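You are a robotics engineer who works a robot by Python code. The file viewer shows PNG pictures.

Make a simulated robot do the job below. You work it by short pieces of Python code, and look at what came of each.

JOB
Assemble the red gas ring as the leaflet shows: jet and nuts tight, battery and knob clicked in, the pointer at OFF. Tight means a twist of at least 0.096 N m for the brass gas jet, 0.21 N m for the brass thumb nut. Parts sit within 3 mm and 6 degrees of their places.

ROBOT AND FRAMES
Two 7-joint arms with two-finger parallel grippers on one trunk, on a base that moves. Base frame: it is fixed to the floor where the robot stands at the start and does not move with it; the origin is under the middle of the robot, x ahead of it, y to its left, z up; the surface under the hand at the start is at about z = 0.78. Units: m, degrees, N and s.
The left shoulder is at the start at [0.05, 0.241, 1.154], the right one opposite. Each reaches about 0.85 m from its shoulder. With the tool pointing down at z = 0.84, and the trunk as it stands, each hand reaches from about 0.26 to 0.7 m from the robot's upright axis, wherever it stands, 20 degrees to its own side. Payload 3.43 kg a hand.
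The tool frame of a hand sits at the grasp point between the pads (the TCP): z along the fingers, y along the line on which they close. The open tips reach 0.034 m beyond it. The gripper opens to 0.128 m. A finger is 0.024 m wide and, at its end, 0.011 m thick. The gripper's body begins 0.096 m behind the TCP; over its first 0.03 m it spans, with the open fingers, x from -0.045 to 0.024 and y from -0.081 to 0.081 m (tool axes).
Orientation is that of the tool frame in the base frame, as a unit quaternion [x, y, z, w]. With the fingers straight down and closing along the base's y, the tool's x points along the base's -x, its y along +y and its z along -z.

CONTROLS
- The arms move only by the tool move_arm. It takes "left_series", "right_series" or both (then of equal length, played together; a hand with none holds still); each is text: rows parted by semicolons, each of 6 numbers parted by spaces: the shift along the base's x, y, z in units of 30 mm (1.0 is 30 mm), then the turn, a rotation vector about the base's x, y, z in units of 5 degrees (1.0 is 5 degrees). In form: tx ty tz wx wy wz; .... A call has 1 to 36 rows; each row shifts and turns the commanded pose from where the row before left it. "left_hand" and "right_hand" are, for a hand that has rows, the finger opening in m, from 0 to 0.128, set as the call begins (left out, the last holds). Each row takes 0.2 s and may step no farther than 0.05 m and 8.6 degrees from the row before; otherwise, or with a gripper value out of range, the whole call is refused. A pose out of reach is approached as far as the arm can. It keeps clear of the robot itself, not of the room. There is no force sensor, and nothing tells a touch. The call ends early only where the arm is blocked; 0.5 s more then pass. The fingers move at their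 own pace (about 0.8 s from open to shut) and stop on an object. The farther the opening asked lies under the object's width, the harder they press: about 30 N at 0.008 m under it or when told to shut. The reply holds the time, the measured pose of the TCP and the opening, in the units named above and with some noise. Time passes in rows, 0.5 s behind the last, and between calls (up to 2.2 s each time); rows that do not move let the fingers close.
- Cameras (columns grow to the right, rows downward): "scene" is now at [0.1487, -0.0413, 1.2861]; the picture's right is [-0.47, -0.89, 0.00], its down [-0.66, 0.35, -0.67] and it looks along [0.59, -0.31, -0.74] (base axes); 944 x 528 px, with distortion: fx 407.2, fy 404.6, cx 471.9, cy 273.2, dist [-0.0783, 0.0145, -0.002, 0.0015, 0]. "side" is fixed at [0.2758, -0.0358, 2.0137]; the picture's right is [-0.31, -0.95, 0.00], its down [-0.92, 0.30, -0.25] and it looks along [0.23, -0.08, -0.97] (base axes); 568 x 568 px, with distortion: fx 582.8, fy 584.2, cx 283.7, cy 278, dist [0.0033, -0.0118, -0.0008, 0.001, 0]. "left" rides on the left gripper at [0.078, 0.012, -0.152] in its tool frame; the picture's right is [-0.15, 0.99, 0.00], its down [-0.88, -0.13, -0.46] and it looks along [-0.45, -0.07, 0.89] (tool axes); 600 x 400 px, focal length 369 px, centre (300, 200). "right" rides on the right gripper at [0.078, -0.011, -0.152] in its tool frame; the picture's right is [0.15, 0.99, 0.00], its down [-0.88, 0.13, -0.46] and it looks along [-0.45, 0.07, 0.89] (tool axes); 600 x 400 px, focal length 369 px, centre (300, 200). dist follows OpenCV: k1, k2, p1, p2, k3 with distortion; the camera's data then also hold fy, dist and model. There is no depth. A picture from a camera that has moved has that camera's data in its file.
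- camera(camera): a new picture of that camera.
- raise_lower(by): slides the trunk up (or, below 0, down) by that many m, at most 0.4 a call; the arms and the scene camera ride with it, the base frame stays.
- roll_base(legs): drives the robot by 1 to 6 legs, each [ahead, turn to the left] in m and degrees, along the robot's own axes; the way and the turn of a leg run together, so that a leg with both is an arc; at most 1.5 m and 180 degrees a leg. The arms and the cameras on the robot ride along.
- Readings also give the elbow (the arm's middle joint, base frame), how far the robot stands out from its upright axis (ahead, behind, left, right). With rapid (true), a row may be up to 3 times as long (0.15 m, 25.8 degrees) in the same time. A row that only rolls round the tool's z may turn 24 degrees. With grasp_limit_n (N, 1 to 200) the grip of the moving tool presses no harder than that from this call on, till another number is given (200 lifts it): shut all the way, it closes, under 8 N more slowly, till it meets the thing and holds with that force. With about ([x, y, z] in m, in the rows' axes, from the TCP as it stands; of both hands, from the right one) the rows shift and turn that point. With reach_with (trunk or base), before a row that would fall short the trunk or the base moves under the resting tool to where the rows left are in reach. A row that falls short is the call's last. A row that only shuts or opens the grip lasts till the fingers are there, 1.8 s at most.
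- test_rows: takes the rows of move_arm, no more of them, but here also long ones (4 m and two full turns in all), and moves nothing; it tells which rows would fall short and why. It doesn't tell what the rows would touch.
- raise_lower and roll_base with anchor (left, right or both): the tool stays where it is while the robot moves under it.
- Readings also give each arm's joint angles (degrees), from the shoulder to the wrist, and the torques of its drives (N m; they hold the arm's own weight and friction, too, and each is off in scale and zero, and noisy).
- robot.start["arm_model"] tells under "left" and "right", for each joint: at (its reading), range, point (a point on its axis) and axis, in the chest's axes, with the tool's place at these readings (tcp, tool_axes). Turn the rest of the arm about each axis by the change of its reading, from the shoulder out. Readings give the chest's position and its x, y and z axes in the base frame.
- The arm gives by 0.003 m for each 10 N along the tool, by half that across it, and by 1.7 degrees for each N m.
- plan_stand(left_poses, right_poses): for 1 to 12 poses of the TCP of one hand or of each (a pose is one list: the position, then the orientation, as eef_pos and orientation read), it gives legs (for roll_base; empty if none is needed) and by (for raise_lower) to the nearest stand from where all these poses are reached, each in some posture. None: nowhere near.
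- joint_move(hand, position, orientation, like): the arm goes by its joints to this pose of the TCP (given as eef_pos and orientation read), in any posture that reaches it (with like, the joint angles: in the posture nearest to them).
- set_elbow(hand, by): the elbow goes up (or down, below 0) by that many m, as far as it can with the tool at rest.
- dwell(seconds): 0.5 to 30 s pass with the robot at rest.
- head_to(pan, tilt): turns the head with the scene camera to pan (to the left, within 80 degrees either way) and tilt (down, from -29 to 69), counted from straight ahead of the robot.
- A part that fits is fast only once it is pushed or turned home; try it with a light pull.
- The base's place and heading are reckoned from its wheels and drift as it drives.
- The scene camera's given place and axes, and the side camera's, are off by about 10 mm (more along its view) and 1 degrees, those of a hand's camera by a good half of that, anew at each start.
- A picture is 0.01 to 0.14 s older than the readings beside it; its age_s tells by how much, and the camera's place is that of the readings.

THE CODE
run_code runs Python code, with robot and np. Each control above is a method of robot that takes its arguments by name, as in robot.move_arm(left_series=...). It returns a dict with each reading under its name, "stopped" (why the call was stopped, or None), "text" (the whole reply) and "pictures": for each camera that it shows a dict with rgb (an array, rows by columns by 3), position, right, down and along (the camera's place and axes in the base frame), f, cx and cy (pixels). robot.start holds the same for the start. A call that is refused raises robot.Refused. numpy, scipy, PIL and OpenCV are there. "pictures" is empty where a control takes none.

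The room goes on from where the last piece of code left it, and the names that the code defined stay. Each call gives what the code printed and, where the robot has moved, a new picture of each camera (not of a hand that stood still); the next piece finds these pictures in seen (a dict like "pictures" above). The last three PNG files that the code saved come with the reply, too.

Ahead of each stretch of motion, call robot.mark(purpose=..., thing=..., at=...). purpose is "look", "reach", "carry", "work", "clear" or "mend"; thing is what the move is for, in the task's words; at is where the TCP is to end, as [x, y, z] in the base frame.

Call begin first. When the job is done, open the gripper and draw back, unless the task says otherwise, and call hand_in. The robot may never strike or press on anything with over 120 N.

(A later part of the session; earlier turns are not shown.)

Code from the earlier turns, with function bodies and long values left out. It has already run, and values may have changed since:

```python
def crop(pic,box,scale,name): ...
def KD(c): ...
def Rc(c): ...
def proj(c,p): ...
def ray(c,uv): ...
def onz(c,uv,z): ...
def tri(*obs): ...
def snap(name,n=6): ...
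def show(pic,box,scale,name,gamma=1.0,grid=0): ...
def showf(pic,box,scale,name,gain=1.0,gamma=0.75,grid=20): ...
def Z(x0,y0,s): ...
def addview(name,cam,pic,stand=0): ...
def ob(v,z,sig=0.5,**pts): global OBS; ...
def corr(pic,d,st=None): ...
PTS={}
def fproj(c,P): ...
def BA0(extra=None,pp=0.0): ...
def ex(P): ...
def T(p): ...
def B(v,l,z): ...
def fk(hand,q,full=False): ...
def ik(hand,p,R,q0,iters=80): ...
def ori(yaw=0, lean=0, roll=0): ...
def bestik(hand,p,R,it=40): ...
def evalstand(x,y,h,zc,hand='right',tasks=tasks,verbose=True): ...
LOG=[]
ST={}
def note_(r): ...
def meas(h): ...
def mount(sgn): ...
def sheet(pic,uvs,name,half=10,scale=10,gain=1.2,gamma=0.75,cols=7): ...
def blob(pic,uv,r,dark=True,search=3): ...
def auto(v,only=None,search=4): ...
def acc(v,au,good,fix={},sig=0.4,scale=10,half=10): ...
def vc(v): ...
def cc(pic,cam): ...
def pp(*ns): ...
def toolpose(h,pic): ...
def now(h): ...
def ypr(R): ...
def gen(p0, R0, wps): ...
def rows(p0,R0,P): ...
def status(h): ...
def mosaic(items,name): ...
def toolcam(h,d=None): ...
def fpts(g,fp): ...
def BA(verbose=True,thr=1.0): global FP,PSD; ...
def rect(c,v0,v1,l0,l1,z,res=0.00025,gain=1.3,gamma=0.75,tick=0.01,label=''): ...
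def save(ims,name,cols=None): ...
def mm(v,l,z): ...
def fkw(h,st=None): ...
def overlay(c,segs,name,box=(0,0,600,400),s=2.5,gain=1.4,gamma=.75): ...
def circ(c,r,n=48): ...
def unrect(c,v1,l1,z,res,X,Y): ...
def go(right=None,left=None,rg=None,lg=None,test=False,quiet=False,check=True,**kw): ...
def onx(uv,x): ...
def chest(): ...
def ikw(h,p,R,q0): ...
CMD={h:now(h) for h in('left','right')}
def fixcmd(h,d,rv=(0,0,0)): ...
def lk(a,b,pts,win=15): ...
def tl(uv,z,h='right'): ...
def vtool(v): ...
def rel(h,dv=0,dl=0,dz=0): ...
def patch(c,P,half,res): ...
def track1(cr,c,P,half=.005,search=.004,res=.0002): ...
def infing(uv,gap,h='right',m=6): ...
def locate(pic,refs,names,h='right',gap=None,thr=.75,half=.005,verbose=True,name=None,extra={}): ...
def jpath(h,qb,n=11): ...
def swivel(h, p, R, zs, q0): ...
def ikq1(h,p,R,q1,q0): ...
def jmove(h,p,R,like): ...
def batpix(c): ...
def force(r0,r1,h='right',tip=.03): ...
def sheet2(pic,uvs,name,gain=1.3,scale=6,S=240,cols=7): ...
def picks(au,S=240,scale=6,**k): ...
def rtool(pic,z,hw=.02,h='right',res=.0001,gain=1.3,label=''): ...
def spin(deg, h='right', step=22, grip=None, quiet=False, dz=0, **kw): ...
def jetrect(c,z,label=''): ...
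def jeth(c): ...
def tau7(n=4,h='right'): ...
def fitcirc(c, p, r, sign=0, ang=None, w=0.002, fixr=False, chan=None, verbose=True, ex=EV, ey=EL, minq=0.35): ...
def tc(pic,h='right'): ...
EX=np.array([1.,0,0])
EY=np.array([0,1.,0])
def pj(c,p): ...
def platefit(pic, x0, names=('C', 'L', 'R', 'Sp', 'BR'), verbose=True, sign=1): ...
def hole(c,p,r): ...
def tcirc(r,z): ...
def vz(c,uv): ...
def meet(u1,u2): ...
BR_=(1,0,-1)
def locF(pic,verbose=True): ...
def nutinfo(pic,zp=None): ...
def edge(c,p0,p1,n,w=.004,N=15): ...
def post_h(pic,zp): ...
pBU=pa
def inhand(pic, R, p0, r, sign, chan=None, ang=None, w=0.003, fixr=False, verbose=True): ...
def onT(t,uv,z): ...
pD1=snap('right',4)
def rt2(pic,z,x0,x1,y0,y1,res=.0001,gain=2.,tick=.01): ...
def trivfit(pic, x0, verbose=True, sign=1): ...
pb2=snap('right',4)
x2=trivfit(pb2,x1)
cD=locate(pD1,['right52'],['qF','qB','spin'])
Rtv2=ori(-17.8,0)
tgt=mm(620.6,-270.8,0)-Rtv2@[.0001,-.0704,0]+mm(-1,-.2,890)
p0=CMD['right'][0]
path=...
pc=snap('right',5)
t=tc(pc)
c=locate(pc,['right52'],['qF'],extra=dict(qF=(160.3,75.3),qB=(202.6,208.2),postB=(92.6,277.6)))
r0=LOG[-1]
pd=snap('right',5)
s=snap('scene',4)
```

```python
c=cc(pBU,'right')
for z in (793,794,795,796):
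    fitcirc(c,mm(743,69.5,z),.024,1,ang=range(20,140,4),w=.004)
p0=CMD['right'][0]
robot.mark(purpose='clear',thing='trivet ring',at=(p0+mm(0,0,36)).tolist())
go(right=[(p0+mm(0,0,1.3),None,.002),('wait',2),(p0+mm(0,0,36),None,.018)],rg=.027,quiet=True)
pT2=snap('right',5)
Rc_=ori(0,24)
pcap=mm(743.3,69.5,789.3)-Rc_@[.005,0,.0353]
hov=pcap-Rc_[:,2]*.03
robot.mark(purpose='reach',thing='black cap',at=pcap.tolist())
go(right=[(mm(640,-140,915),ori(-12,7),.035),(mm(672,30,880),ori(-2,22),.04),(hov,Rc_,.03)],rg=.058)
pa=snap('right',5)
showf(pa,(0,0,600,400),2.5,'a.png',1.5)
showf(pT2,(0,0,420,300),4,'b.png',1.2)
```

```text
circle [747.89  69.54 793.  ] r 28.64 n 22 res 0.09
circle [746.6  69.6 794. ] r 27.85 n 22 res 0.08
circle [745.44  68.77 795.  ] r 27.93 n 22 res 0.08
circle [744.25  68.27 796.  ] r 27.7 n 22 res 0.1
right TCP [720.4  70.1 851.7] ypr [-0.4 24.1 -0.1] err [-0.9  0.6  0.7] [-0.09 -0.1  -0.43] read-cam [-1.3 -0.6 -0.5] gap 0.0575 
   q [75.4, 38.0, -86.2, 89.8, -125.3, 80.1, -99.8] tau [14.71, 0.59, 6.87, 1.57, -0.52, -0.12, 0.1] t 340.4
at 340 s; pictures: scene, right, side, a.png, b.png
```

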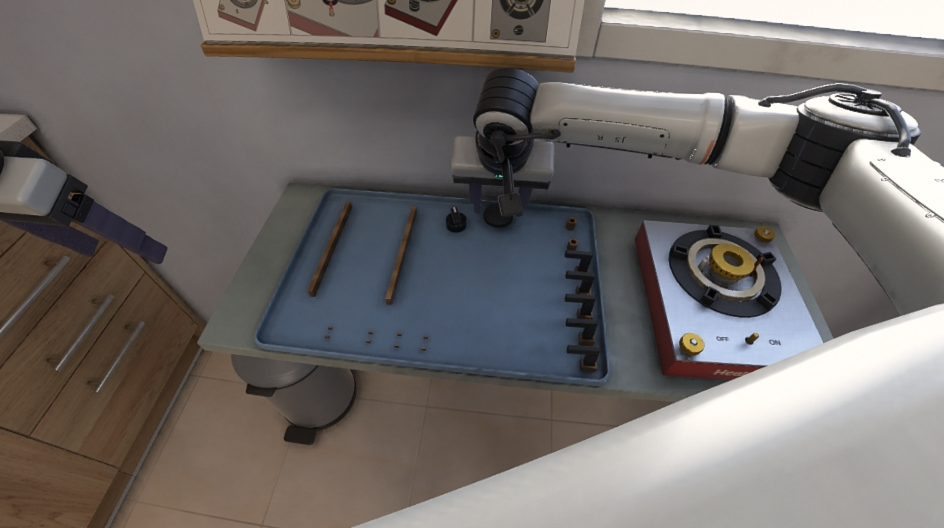

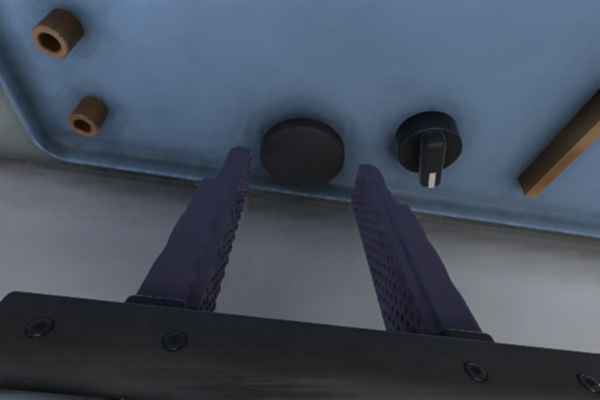

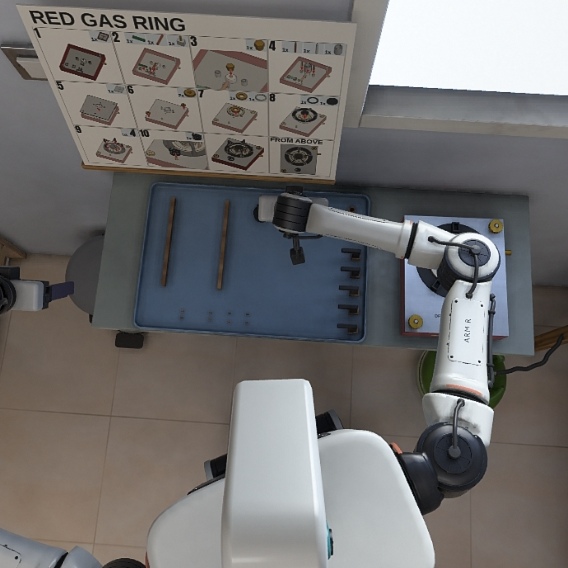

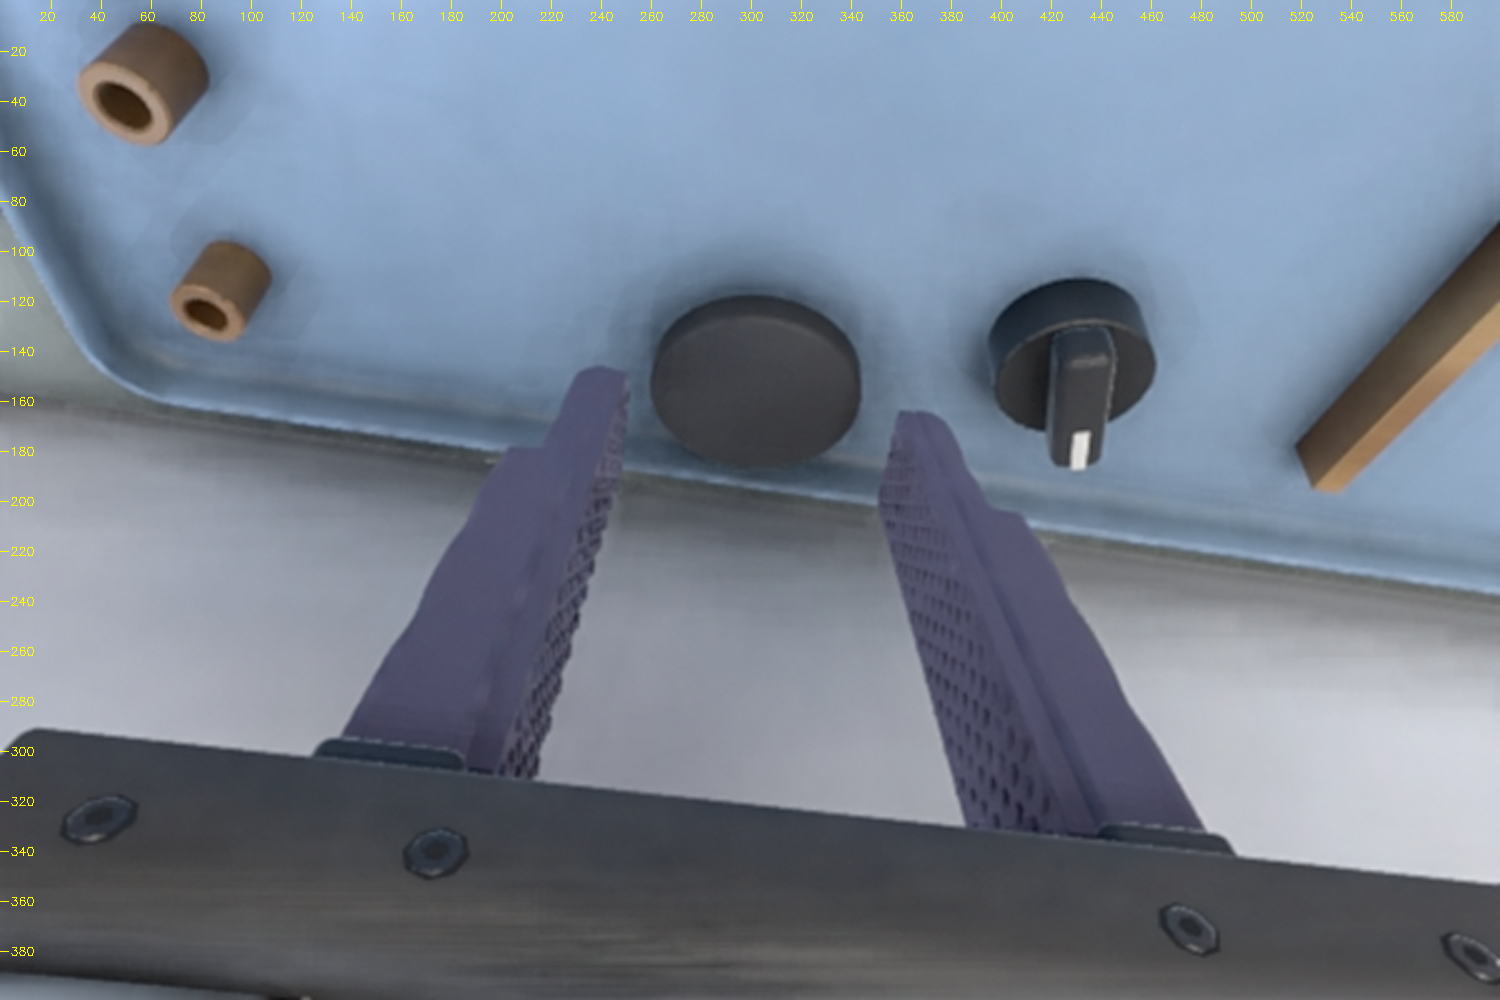

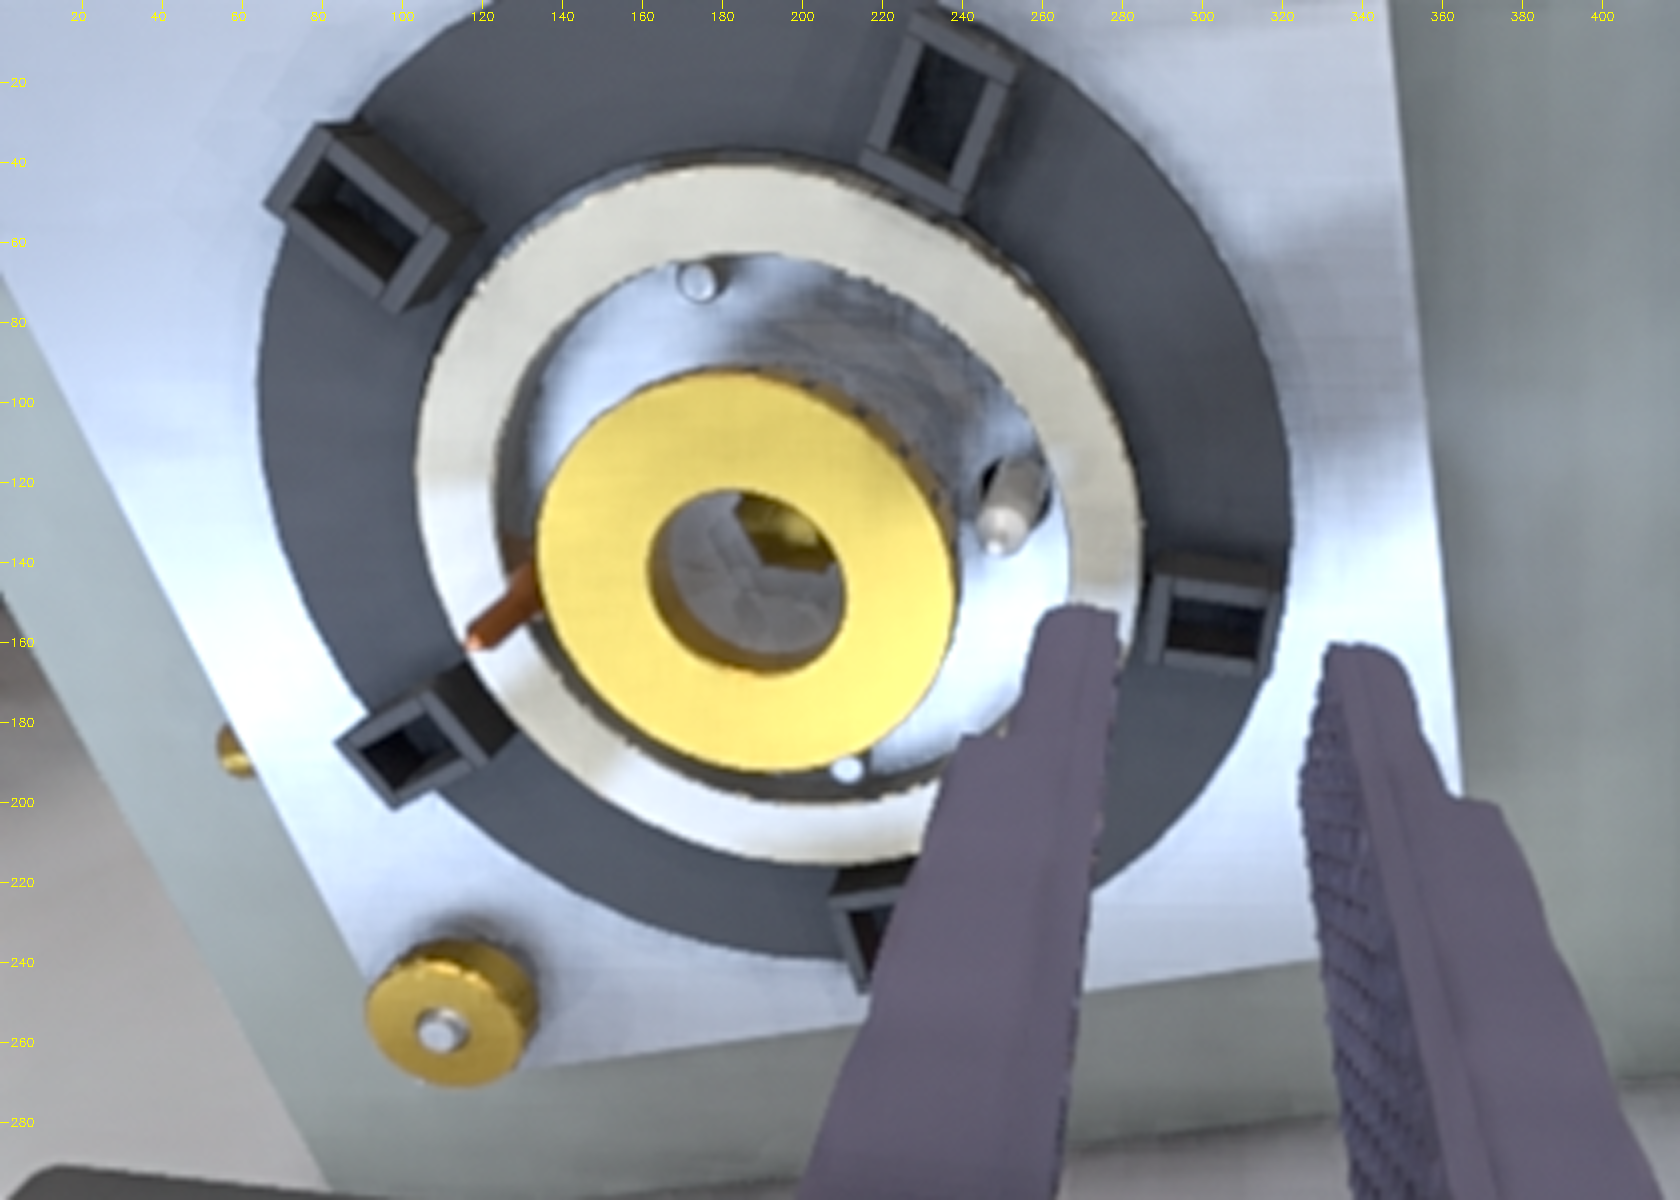

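```python
pCP=pa; c=cc(pa,'right')
a,_=fitcirc(c,PTS['igH'],.0045,1,w=.003); b,_=fitcirc(c,PTS['tcH'],.0045,1,w=.003)
for z in (793,795,797):
    fitcirc(c,mm(743,69.5,z),.025,1,ang=range(-95,96,4),w=.003)
for z in (786,788,790):
    fitcirc(c,mm(743,69.5,z),.025,1,ang=range(105,256,4),w=.003)
mosaic([(pa,(250,105,355,200),9,2.6),(pa,(385,100,475,195),9,2.6)],'a.png')
```

```text
circle [688.02 -57.24 800.16] r 4.95 n 60 res 0.09
circle [738.45 -58.47 800.05] r 4.71 n 60 res 0.15
circle [739.02  69.78 793.  ] r 28.62 n 39 res 0.78
circle [746.52  69.5  795.  ] r 26.1 n 36 res 0.08
circle [744.53  69.35 797.  ] r 25.78 n 36 res 0.07
circle [748.08  69.63 786.  ] r 26.41 n 38 res 0.04
circle [746.16  69.48 788.  ] r 26.1 n 38 res 0.05
circle [744.29  69.34 790.  ] r 25.82 n 38 res 0.04
at 340 s; pictures: a.png
```

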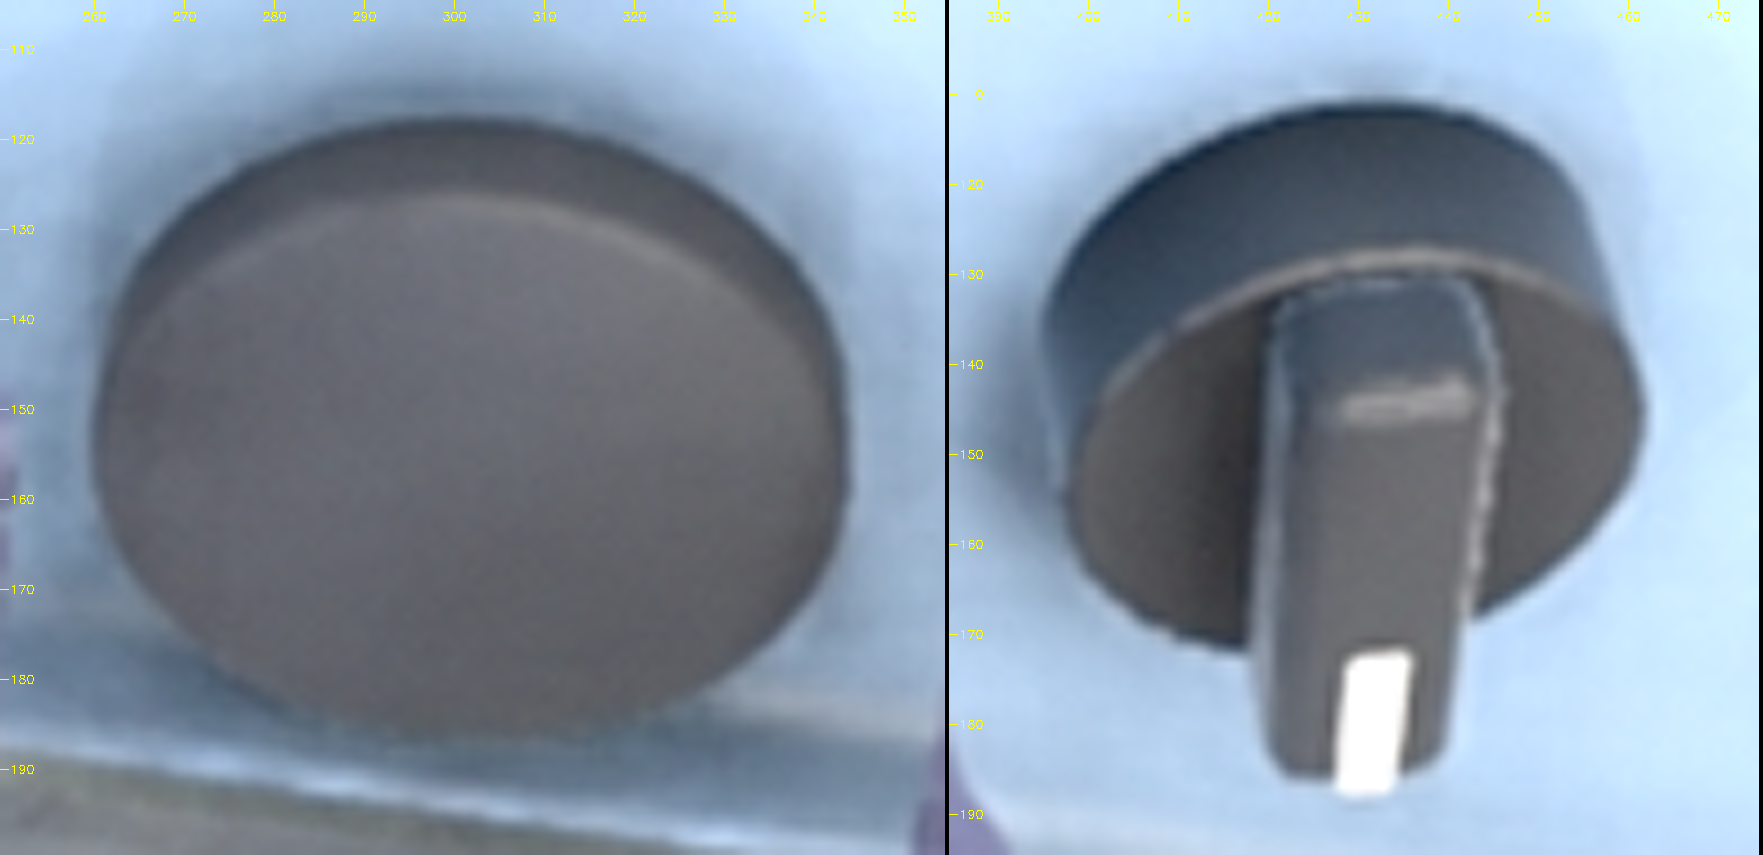

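```python
c=locate(pa,[],[],extra=dict(igH=pj(c,a),tcH=pj(c,b)),name='right54')
for z in (794,795,796):
    fitcirc(c,mm(744,69.5,z),.026,1,ang=range(-95,96,4),w=.002); fitcirc(c,mm(744,69.5,z-7),.026,1,ang=range(105,256,4),w=.002)
cB=cc(pBU,'right')
for z in (794,795,796): fitcirc(cB,mm(744,69.5,z),.026,1,ang=range(10,80,3),w=.002,fixr=True)
s=snap('scene',4); d=snap('side',4)
print(CMD['right'][0]-hov)
```

```text
located [719.8  70.1 850.4] [-0.4  24.07 -0.08] vs cmd [-1.5  0.6 -0.6] {'igH': [0.0, 0.2], 'tcH': [-0.0, -0.3]}
circle [745.55  69.46 794.  ] r 26.05 n 36 res 0.07
circle [745.25  69.44 787.  ] r 26.07 n 38 res 0.05
circle [744.54  69.39 795.  ] r 25.89 n 36 res 0.07
circle [744.28  69.38 788.  ] r 25.91 n 38 res 0.04
circle [743.56  69.3  796.  ] r 25.74 n 36 res 0.07
circle [743.33  69.3  789.  ] r 25.75 n 38 res 0.04
circle [747.11  71.46 794.  ] r 26.0 n 12 res 0.06
circle [745.95  70.75 795.  ] r 26.0 n 16 res 0.14
circle [744.47  70.09 796.  ] r 26.0 n 16 res 0.13
[0. 0. 0.]
at 340 s; pictures: none, as the robot has not moved
```

```python
print(CMD)
print(now('right'))
```

```text
{'left': (array([0.6666, 0.3203, 0.945 ]), array([[-0.8757,  0.39  ,  0.2847],
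       [ 0.3708,  0.9208, -0.121 ],
       [-0.3094, -0.0004, -0.9509]])), 'right': (array([ 0.6955, -0.2033,  0.851 ]), array([[-0.8482,  0.3714,  0.3776],
       [ 0.3393,  0.9285, -0.151 ],
       [-0.4067, -0.    , -0.9135]]))}
(array([ 0.6949, -0.2024,  0.8517]), array([[-0.8452,  0.3783,  0.3775],
       [ 0.3447,  0.9257, -0.1557],
       [-0.4084, -0.0015, -0.9128]]))
at 340 s; pictures: none, as the robot has not moved
```

```python
pC2=snap('right',6)
showf(pC2,(0,0,600,400),2,'a.png',1.5)
pS=snap('scene',6)
showf(pS,(0,0,944,528),2,'b.png',1.3)
print(list(PTS.keys()))
```

```text
['bBL', 'bBR', 'bFL', 'bFR', 'boss', 'burn', 'cBL', 'cFL', 'cFR', 'cap', 'ign', 'knobtip', 'nut1', 'nut2', 'pBR', 'pFL', 'pL', 'pR', 'pSp', 'postB', 'postF', 's1', 's2', 's3', 's4', 's5', 'sockL', 'sockR', 'stud', 'tube', 'vtop', 'pinB', 'pinF', 'vA', 'vB', 'vC', 'vD', 'd1L', 'd2L', 'd2R', 'hL', 'd1R', 'spin', 'igH', 'tcH', 'tcT', 'tubeT', 'qF', 'qB']
at 340 s; pictures: a.png, b.png
```

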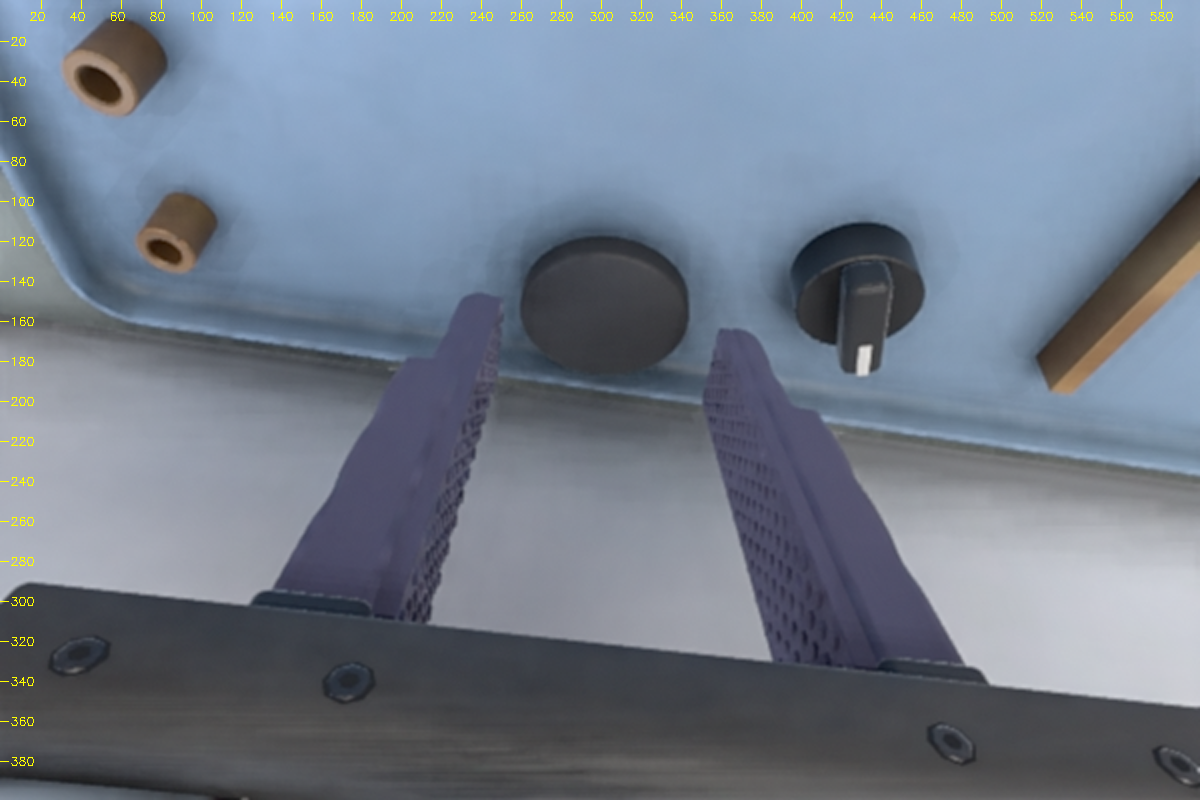

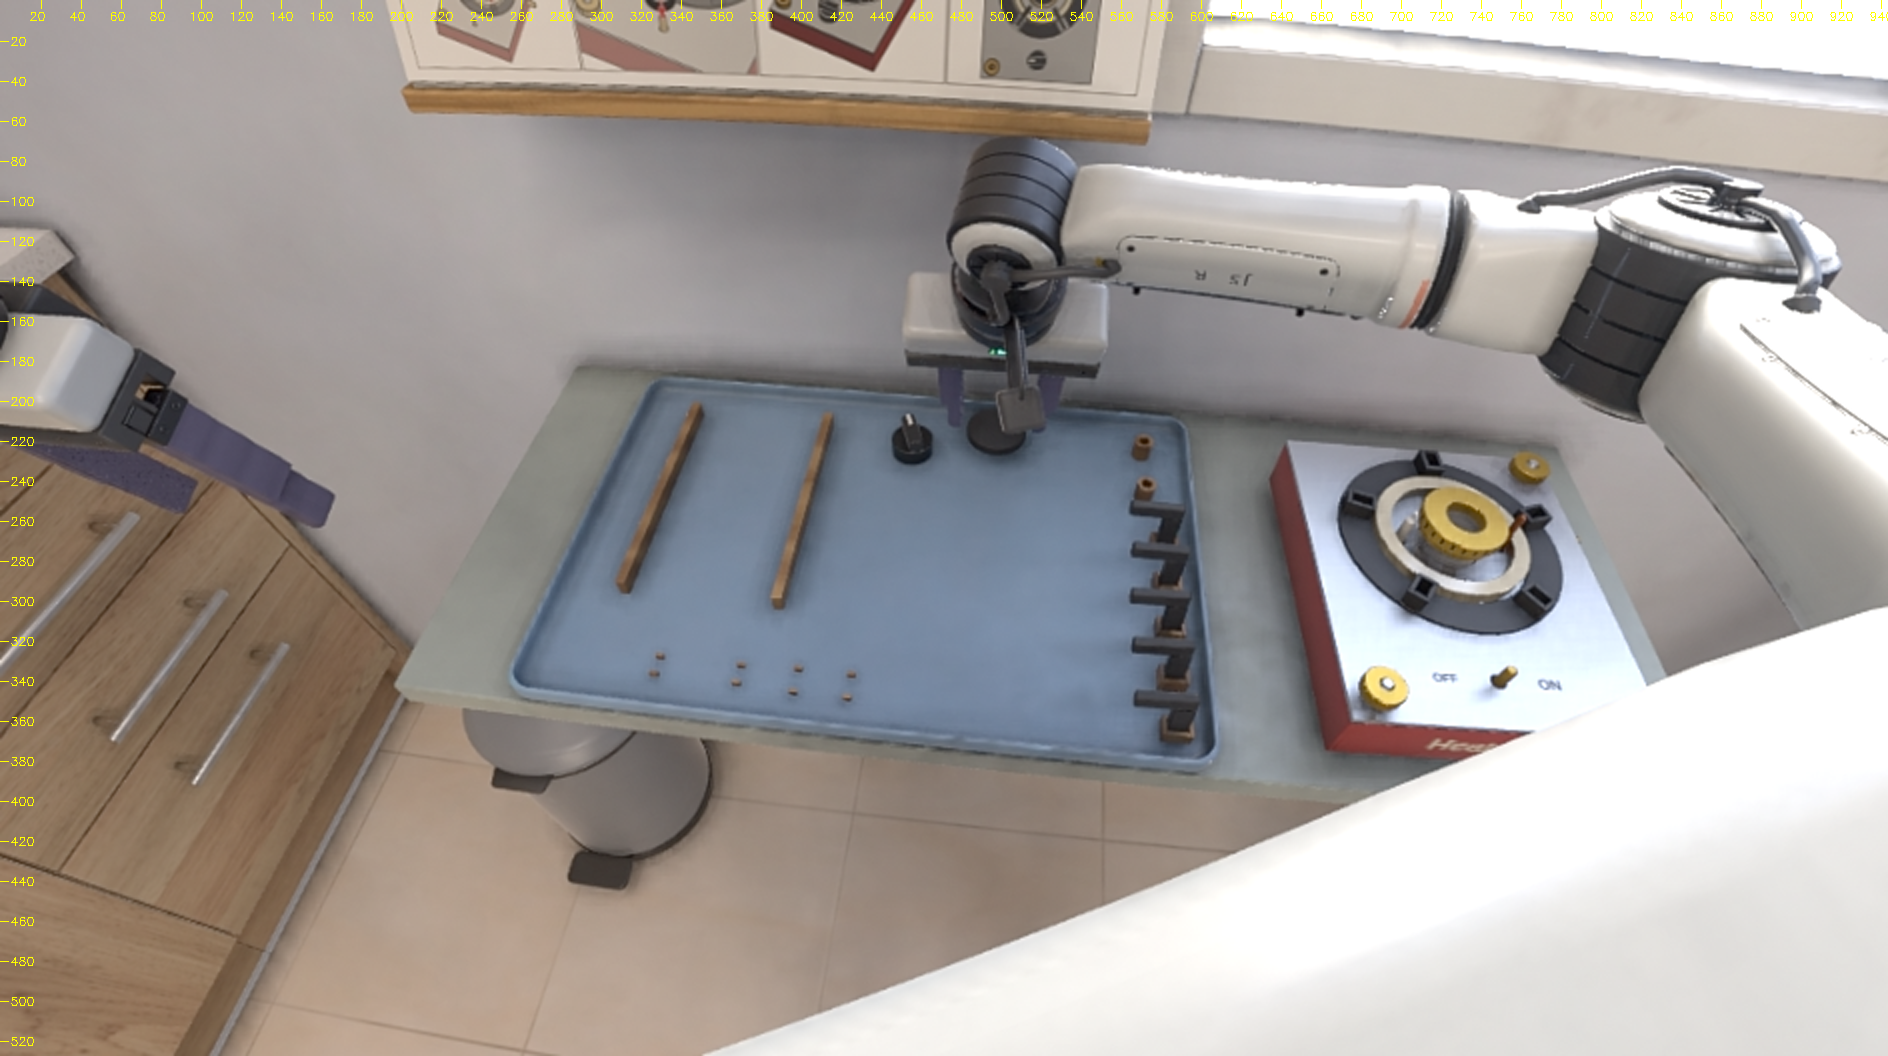

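```python
c=cc(pC2,'right'); p,R=toolpose('right',pC2)
ex={}
for n in ('igH','tcH'):
    q,_=fitcirc(c,PTS[n],.0045 if n=='igH' else .0045,1,w=.003); ex[n]=pj(c,q)
c2=locate(pC2,[],[],extra=ex)
q,r=fitcirc(c2,mm(744.7,69.4,794.7),.026,1,ang=np.arange(-70,71,5),w=.003,fixr=True)
print('cap in tool',np.round(c2['tR'].T@(q-c2['tp'])*1000,1))
print(T(pcap)*1000, T(CMD['right'][0])*1000, np.round(Rc_.T@(pcap-CMD['right'][0])*1000,1))
save([rect(c2,.69,.79,.03,.18,.7947,.00015,2.0),rect(c2,.69,.79,.03,.18,.81,.00015,2.0)],'a.png',1)
```

```text
circle [688.03 -57.23 800.16] r 4.95 n 60 res 0.09
circle [738.45 -58.46 800.05] r 4.7 n 60 res 0.13
located [719.8  70.1 850.4] [-0.4  24.07 -0.08] vs cmd [-1.5  0.6 -0.6] {'igH': [0.0, 0.2], 'tcH': [-0.0, -0.3]}
circle [744.86  69.45 794.7 ] r 26.0 n 26 res 0.13
cap in tool [-0.2 -0.4 61. ]
[733.5099  69.5    823.5818] [721.3078  69.5    850.9882] [-0.  0. 30.]
at 340 s; pictures: a.png
```

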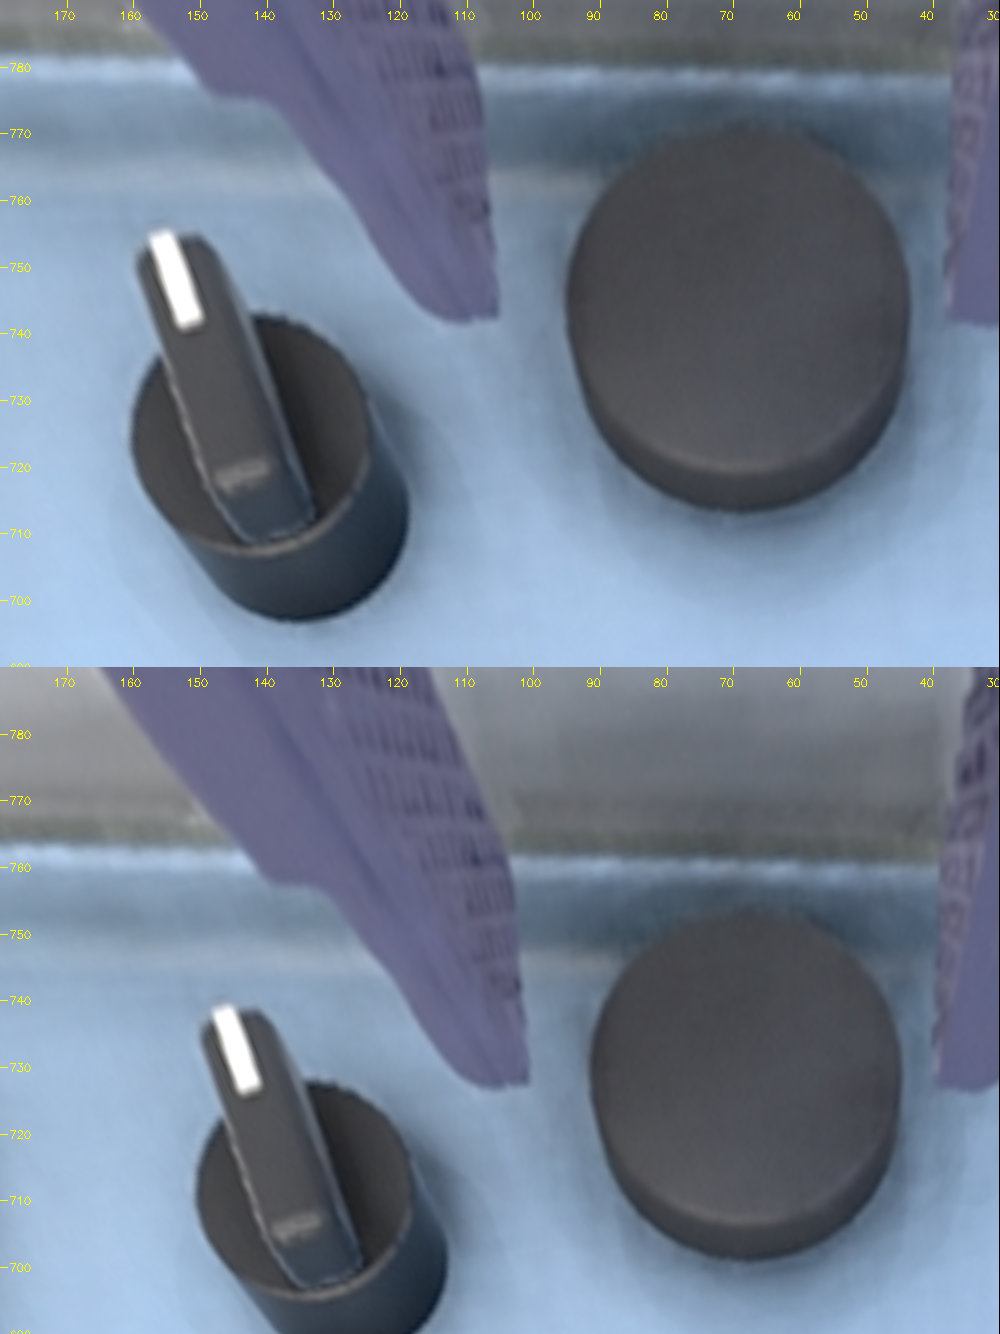

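```python
pc2=pcap+mm(2.7,-.4,1.2)
robot.mark(purpose='reach',thing='black cap',at=pc2.tolist())
go(right=[(pc2+mm(-2,0,5),Rc_,.012),(pc2,None,.004)],rg=.061)
go(right=[('wait',1)],rg=0.0,grasp_limit_n=16)
pC3=snap('right',6); showf(pC3,(150,80,500,330),3,'a.png',1.8)
print(ST['right_finger_gap'])
```

```text
right TCP [737.6  69.  824.9] ypr [-0.1 24.1 -0. ] err [ 1.4 -0.1  0.1] [-0.   -0.07 -0.11] read-cam [-2.   1.  -0.6] gap 0.0609 
   q [73.3, 36.5, -87.1, 84.2, -126.4, 75.6, -102.2] tau [15.61, 0.68, 6.73, 1.19, -0.45, -0.06, 0.04] t 341.6
right TCP [737.7  68.9 825.4] ypr [-0.1 24.  -0. ] err [ 1.5 -0.2  0.6] [-0.02 -0.04 -0.1 ] read-cam [-2.   1.  -0.8] gap 0.0508 
   q [73.3, 36.5, -87.1, 84.2, -126.4, 75.6, -102.3] tau [15.72, -0.11, 7.12, 1.14, -0.49, -0.14, 0.03] t 342.8
0.0508
at 343 s; pictures: scene, right, side, a.png
```

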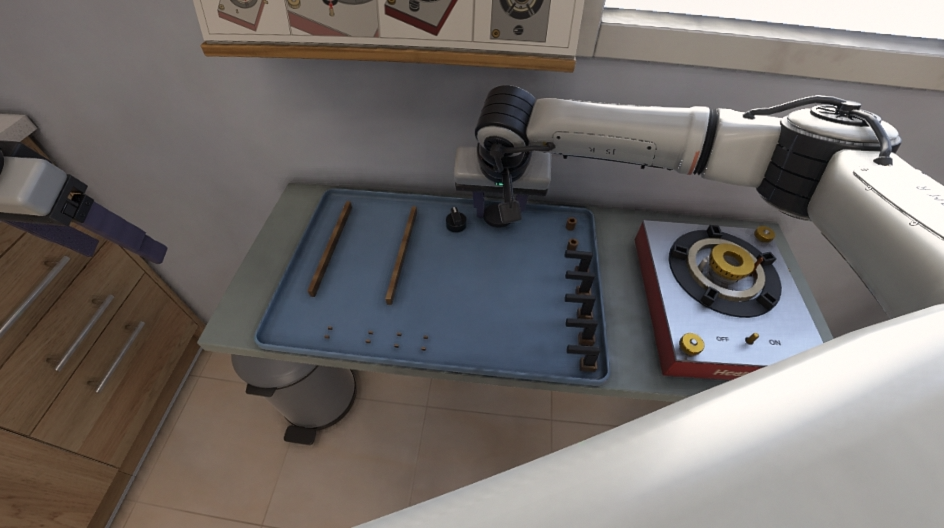

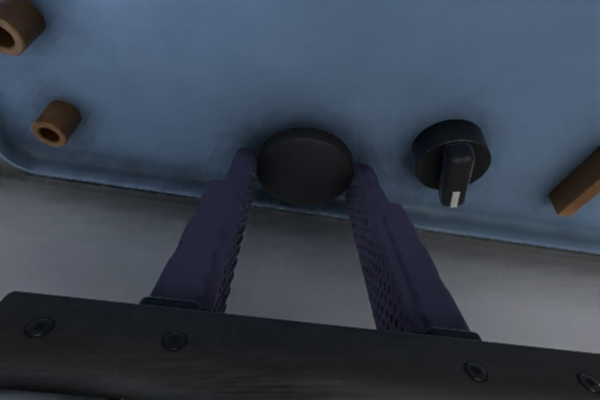

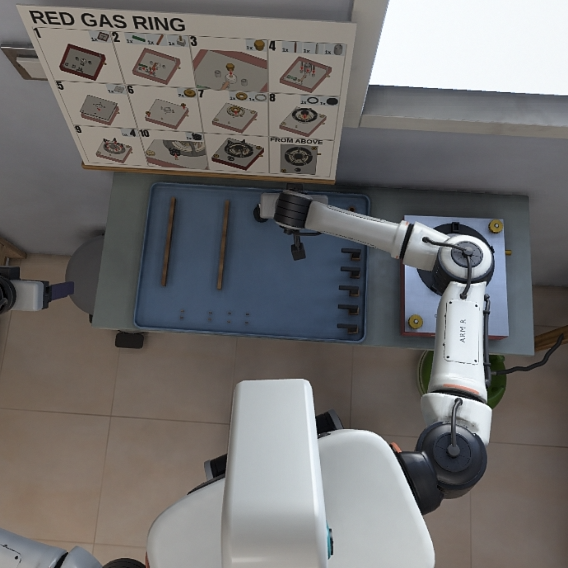

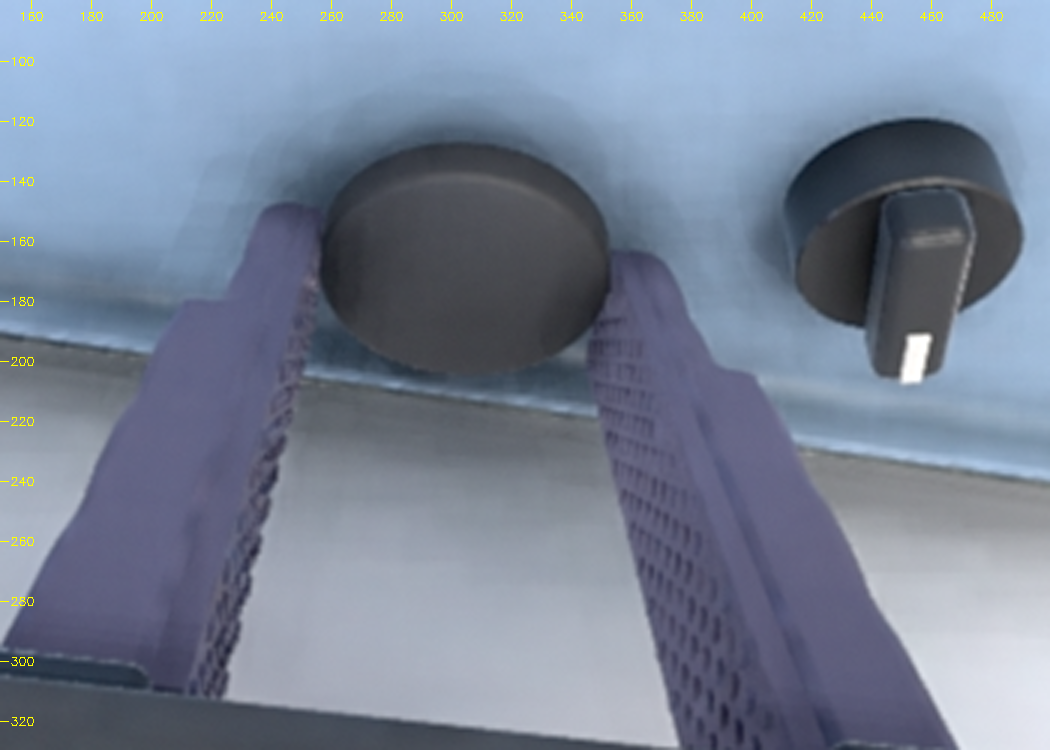

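```python
qc,rr=inhand(pC3,Rc_,np.array([.002,0,.0295]),.026,1,ang=np.r_[np.arange(-55,56,5)],w=.003,fixr=True)
Rk=ori(-90,24)
seat=mm(619.7,-269.8,868)-Rk@qc
hovk=seat+mm(-1,-.3,14)
print(T(seat)*1000)
robot.mark(purpose='carry',thing='black cap',at=seat.tolist())
w=[(rel('right',-2,0,12),None,.006),(mm(705,50,872),ori(-6,24),.025),(mm(650,-60,925),ori(-42,24),.035),(mm(622,-215,932),ori(-84,24),.035),(hovk+mm(0,6,12),Rk,.025),(hovk,Rk,.008)]
go(right=w,test=True)
```

```text
circle [-1.52 -0.3  31.07] r 26.0 n 20 res 0.53
[ 619.9975 -255.7756  895.7631]
20 rows every row is in reach
at 343 s; pictures: scene, side
```

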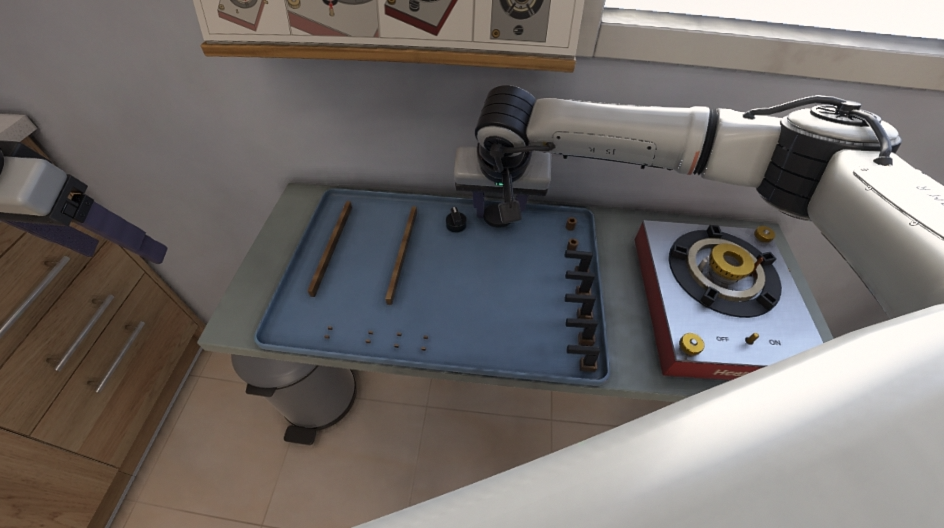

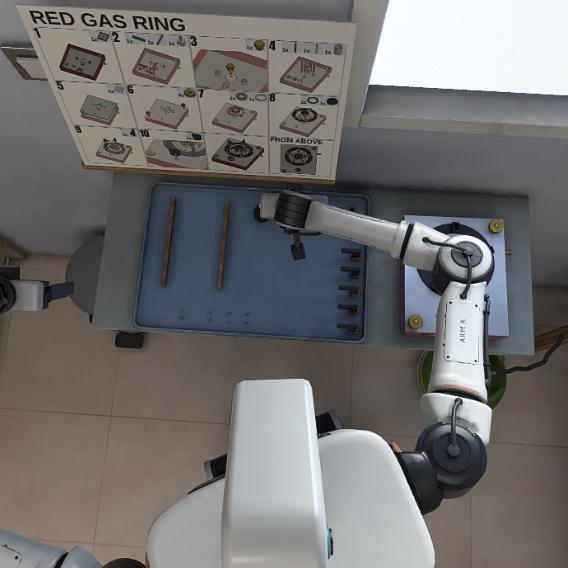

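```python
qc=np.array([.001,-.0003,.030]); seat=mm(619.7,-269.8,868)-Rk@qc; hovk=seat+mm(-1,-.3,14)
w=[(rel('right',-2,0,12),None,.006),(mm(705,50,872),ori(-6,24),.025),(mm(650,-60,925),ori(-42,24),.035),(mm(622,-215,932),ori(-84,24),.035),(hovk+mm(0,6,12),Rk,.025),(hovk,Rk,.008)]
go(right=w)
pC4=snap('right',8); showf(pC4,(0,0,600,400),2,'a.png',1.3)
c4=locate(pC4,['right53'],['qF','qB','spin'])
```

```text
right TCP [ 620.3 -260.   909.7] ypr [-90.   24.1   0.1] err [ 1.3 -1.2 -0.1] [-0.14 -0.1   0.01] read-cam [-1.4  0.9  0.1] gap 0.0508 
   q [75.3, 78.7, -80.4, 109.7, -108.3, 106.1, -35.8] tau [9.14, 1.5, 7.12, 0.25, -0.35, 0.45, 0.04] t 347.2
located [ 620.  -259.1  909. ] [-90.05  24.12   0.1 ] vs cmd [ 1.  -0.3 -0.8] {'spin': [-0.0, -0.1]}
at 347 s; pictures: scene, right, side, a.png
```

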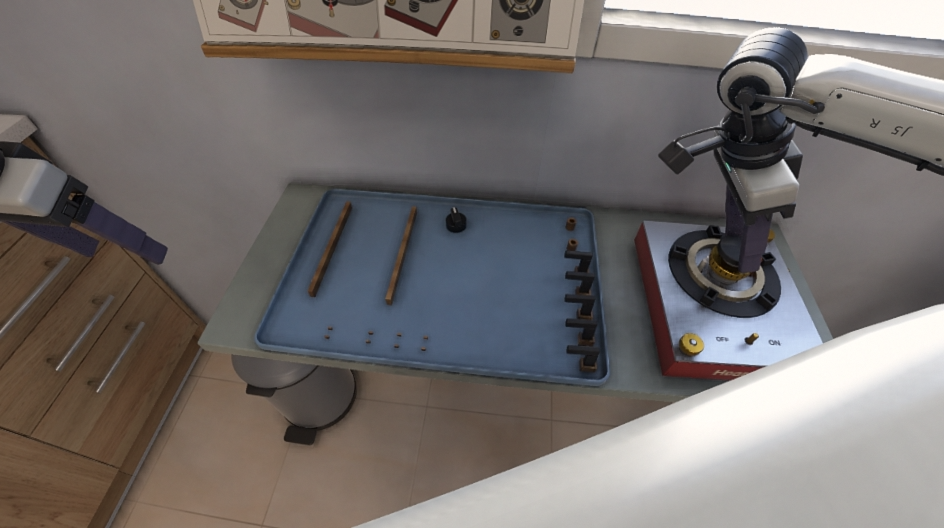

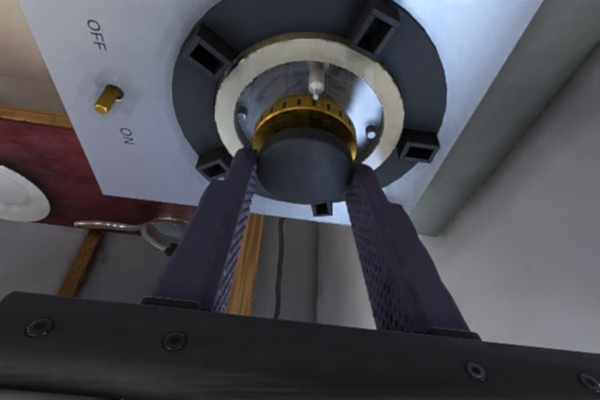

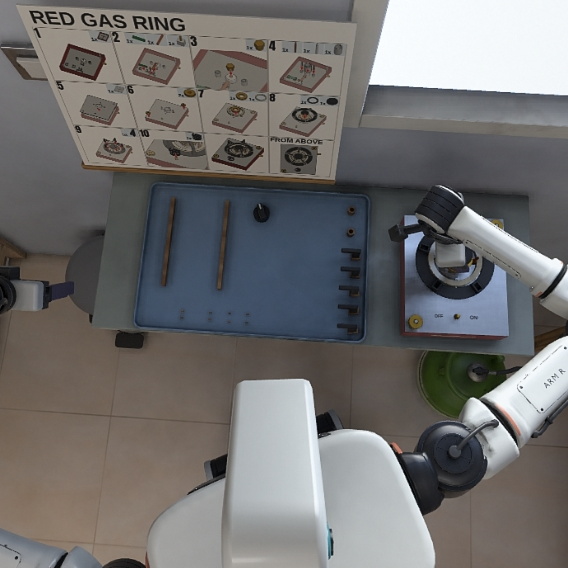

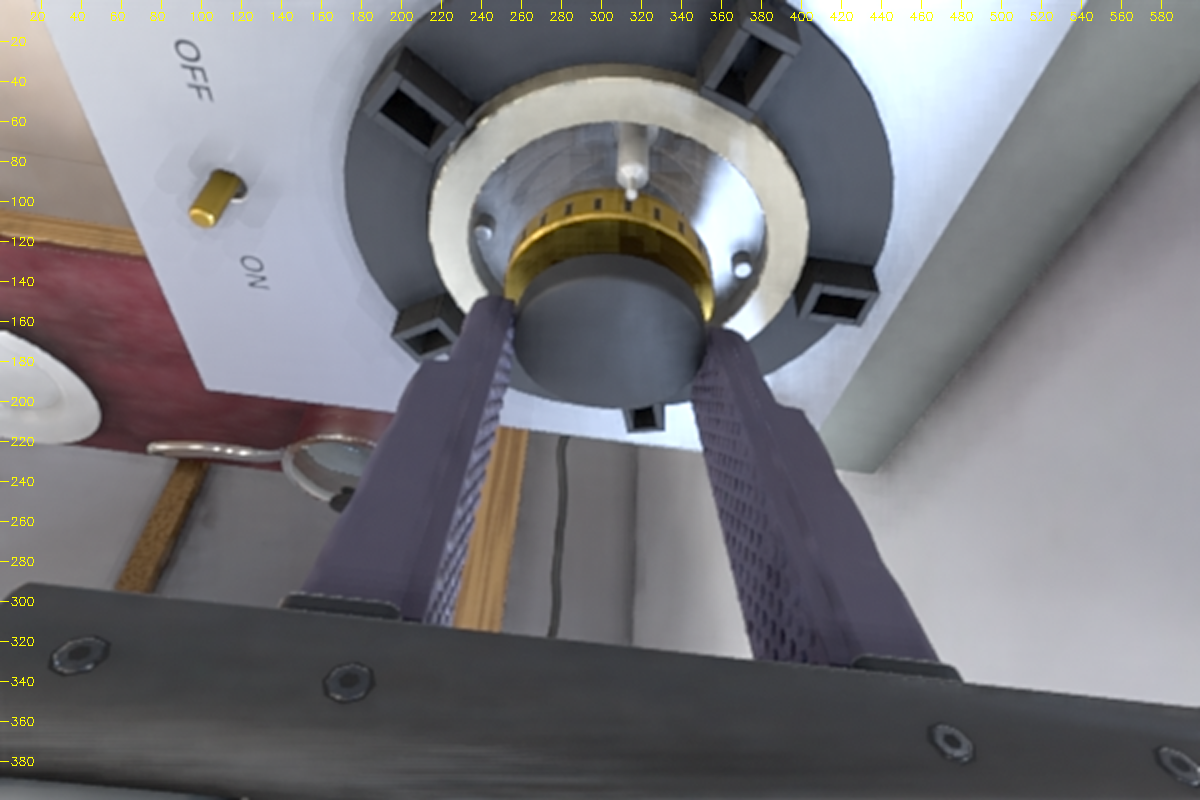

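```python
c0=cc(pC4,'right'); ex={}
for n in('qF','qB'):
    q,_=fitcirc(c0,PTS[n],.0028,-1,w=.0018); ex[n]=pj(c0,q)
c4=locate(pC4,['right53'],['spin'],extra=ex)
tp,tR=c4['tp'],c4['tR']
# far edge of the cap top, from the tray picture and this one
for pic in (pC3,pC4):
    inhand(pic,Rc_,np.array([.001,0,.030]),.026,1,ang=np.r_[np.arange(-40,41,4)],w=.003,fixr=True)
    inhand(pic,Rc_,np.array([.001,0,.030])+Rc_.T@mm(0,0,-7),.026,1,ang=np.r_[np.arange(130,231,4)],w=.003,fixr=True)
capw=tp+tR@np.array([.001,0,.030]); print('cap',T(capw)*1000)
overlay(c4,[circ(capw,.026),circ(capw-mm(0,0,7),.026),circ(mm(619.7,-269.8,861),.032),circ(mm(619.7,-269.8,861),.031)],'a.png',(220,70,400,220),6,1.6)
```

```text
circle [ 580.05 -272.57  837.3 ] r 2.54 n 48 res 0.06
circle [ 661.32 -272.55  837.3 ] r 2.55 n 60 res 0.12
located [ 620.4 -258.4  909.7] [-90.02  24.11   0.1 ] vs cmd [ 1.4  0.4 -0.2] {'qF': [-0.2, 0.1], 'qB': [0.3, -0.2], 'spin': [-0.0, 0.0]}
circle [-1.64 -0.09 31.18] r 26.0 n 18 res 0.43
circle [ 6.84 -0.   35.06] r 26.0 n 26 res 0.04
circle [ 3.48 -2.1  28.9 ] r 26.0 n 13 res 0.28
circle [ 5.61  0.26 35.61] r 26.0 n 24 res 0.3
cap [ 620.4676 -269.7132  881.87  ]
at 347 s; pictures: a.png
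```

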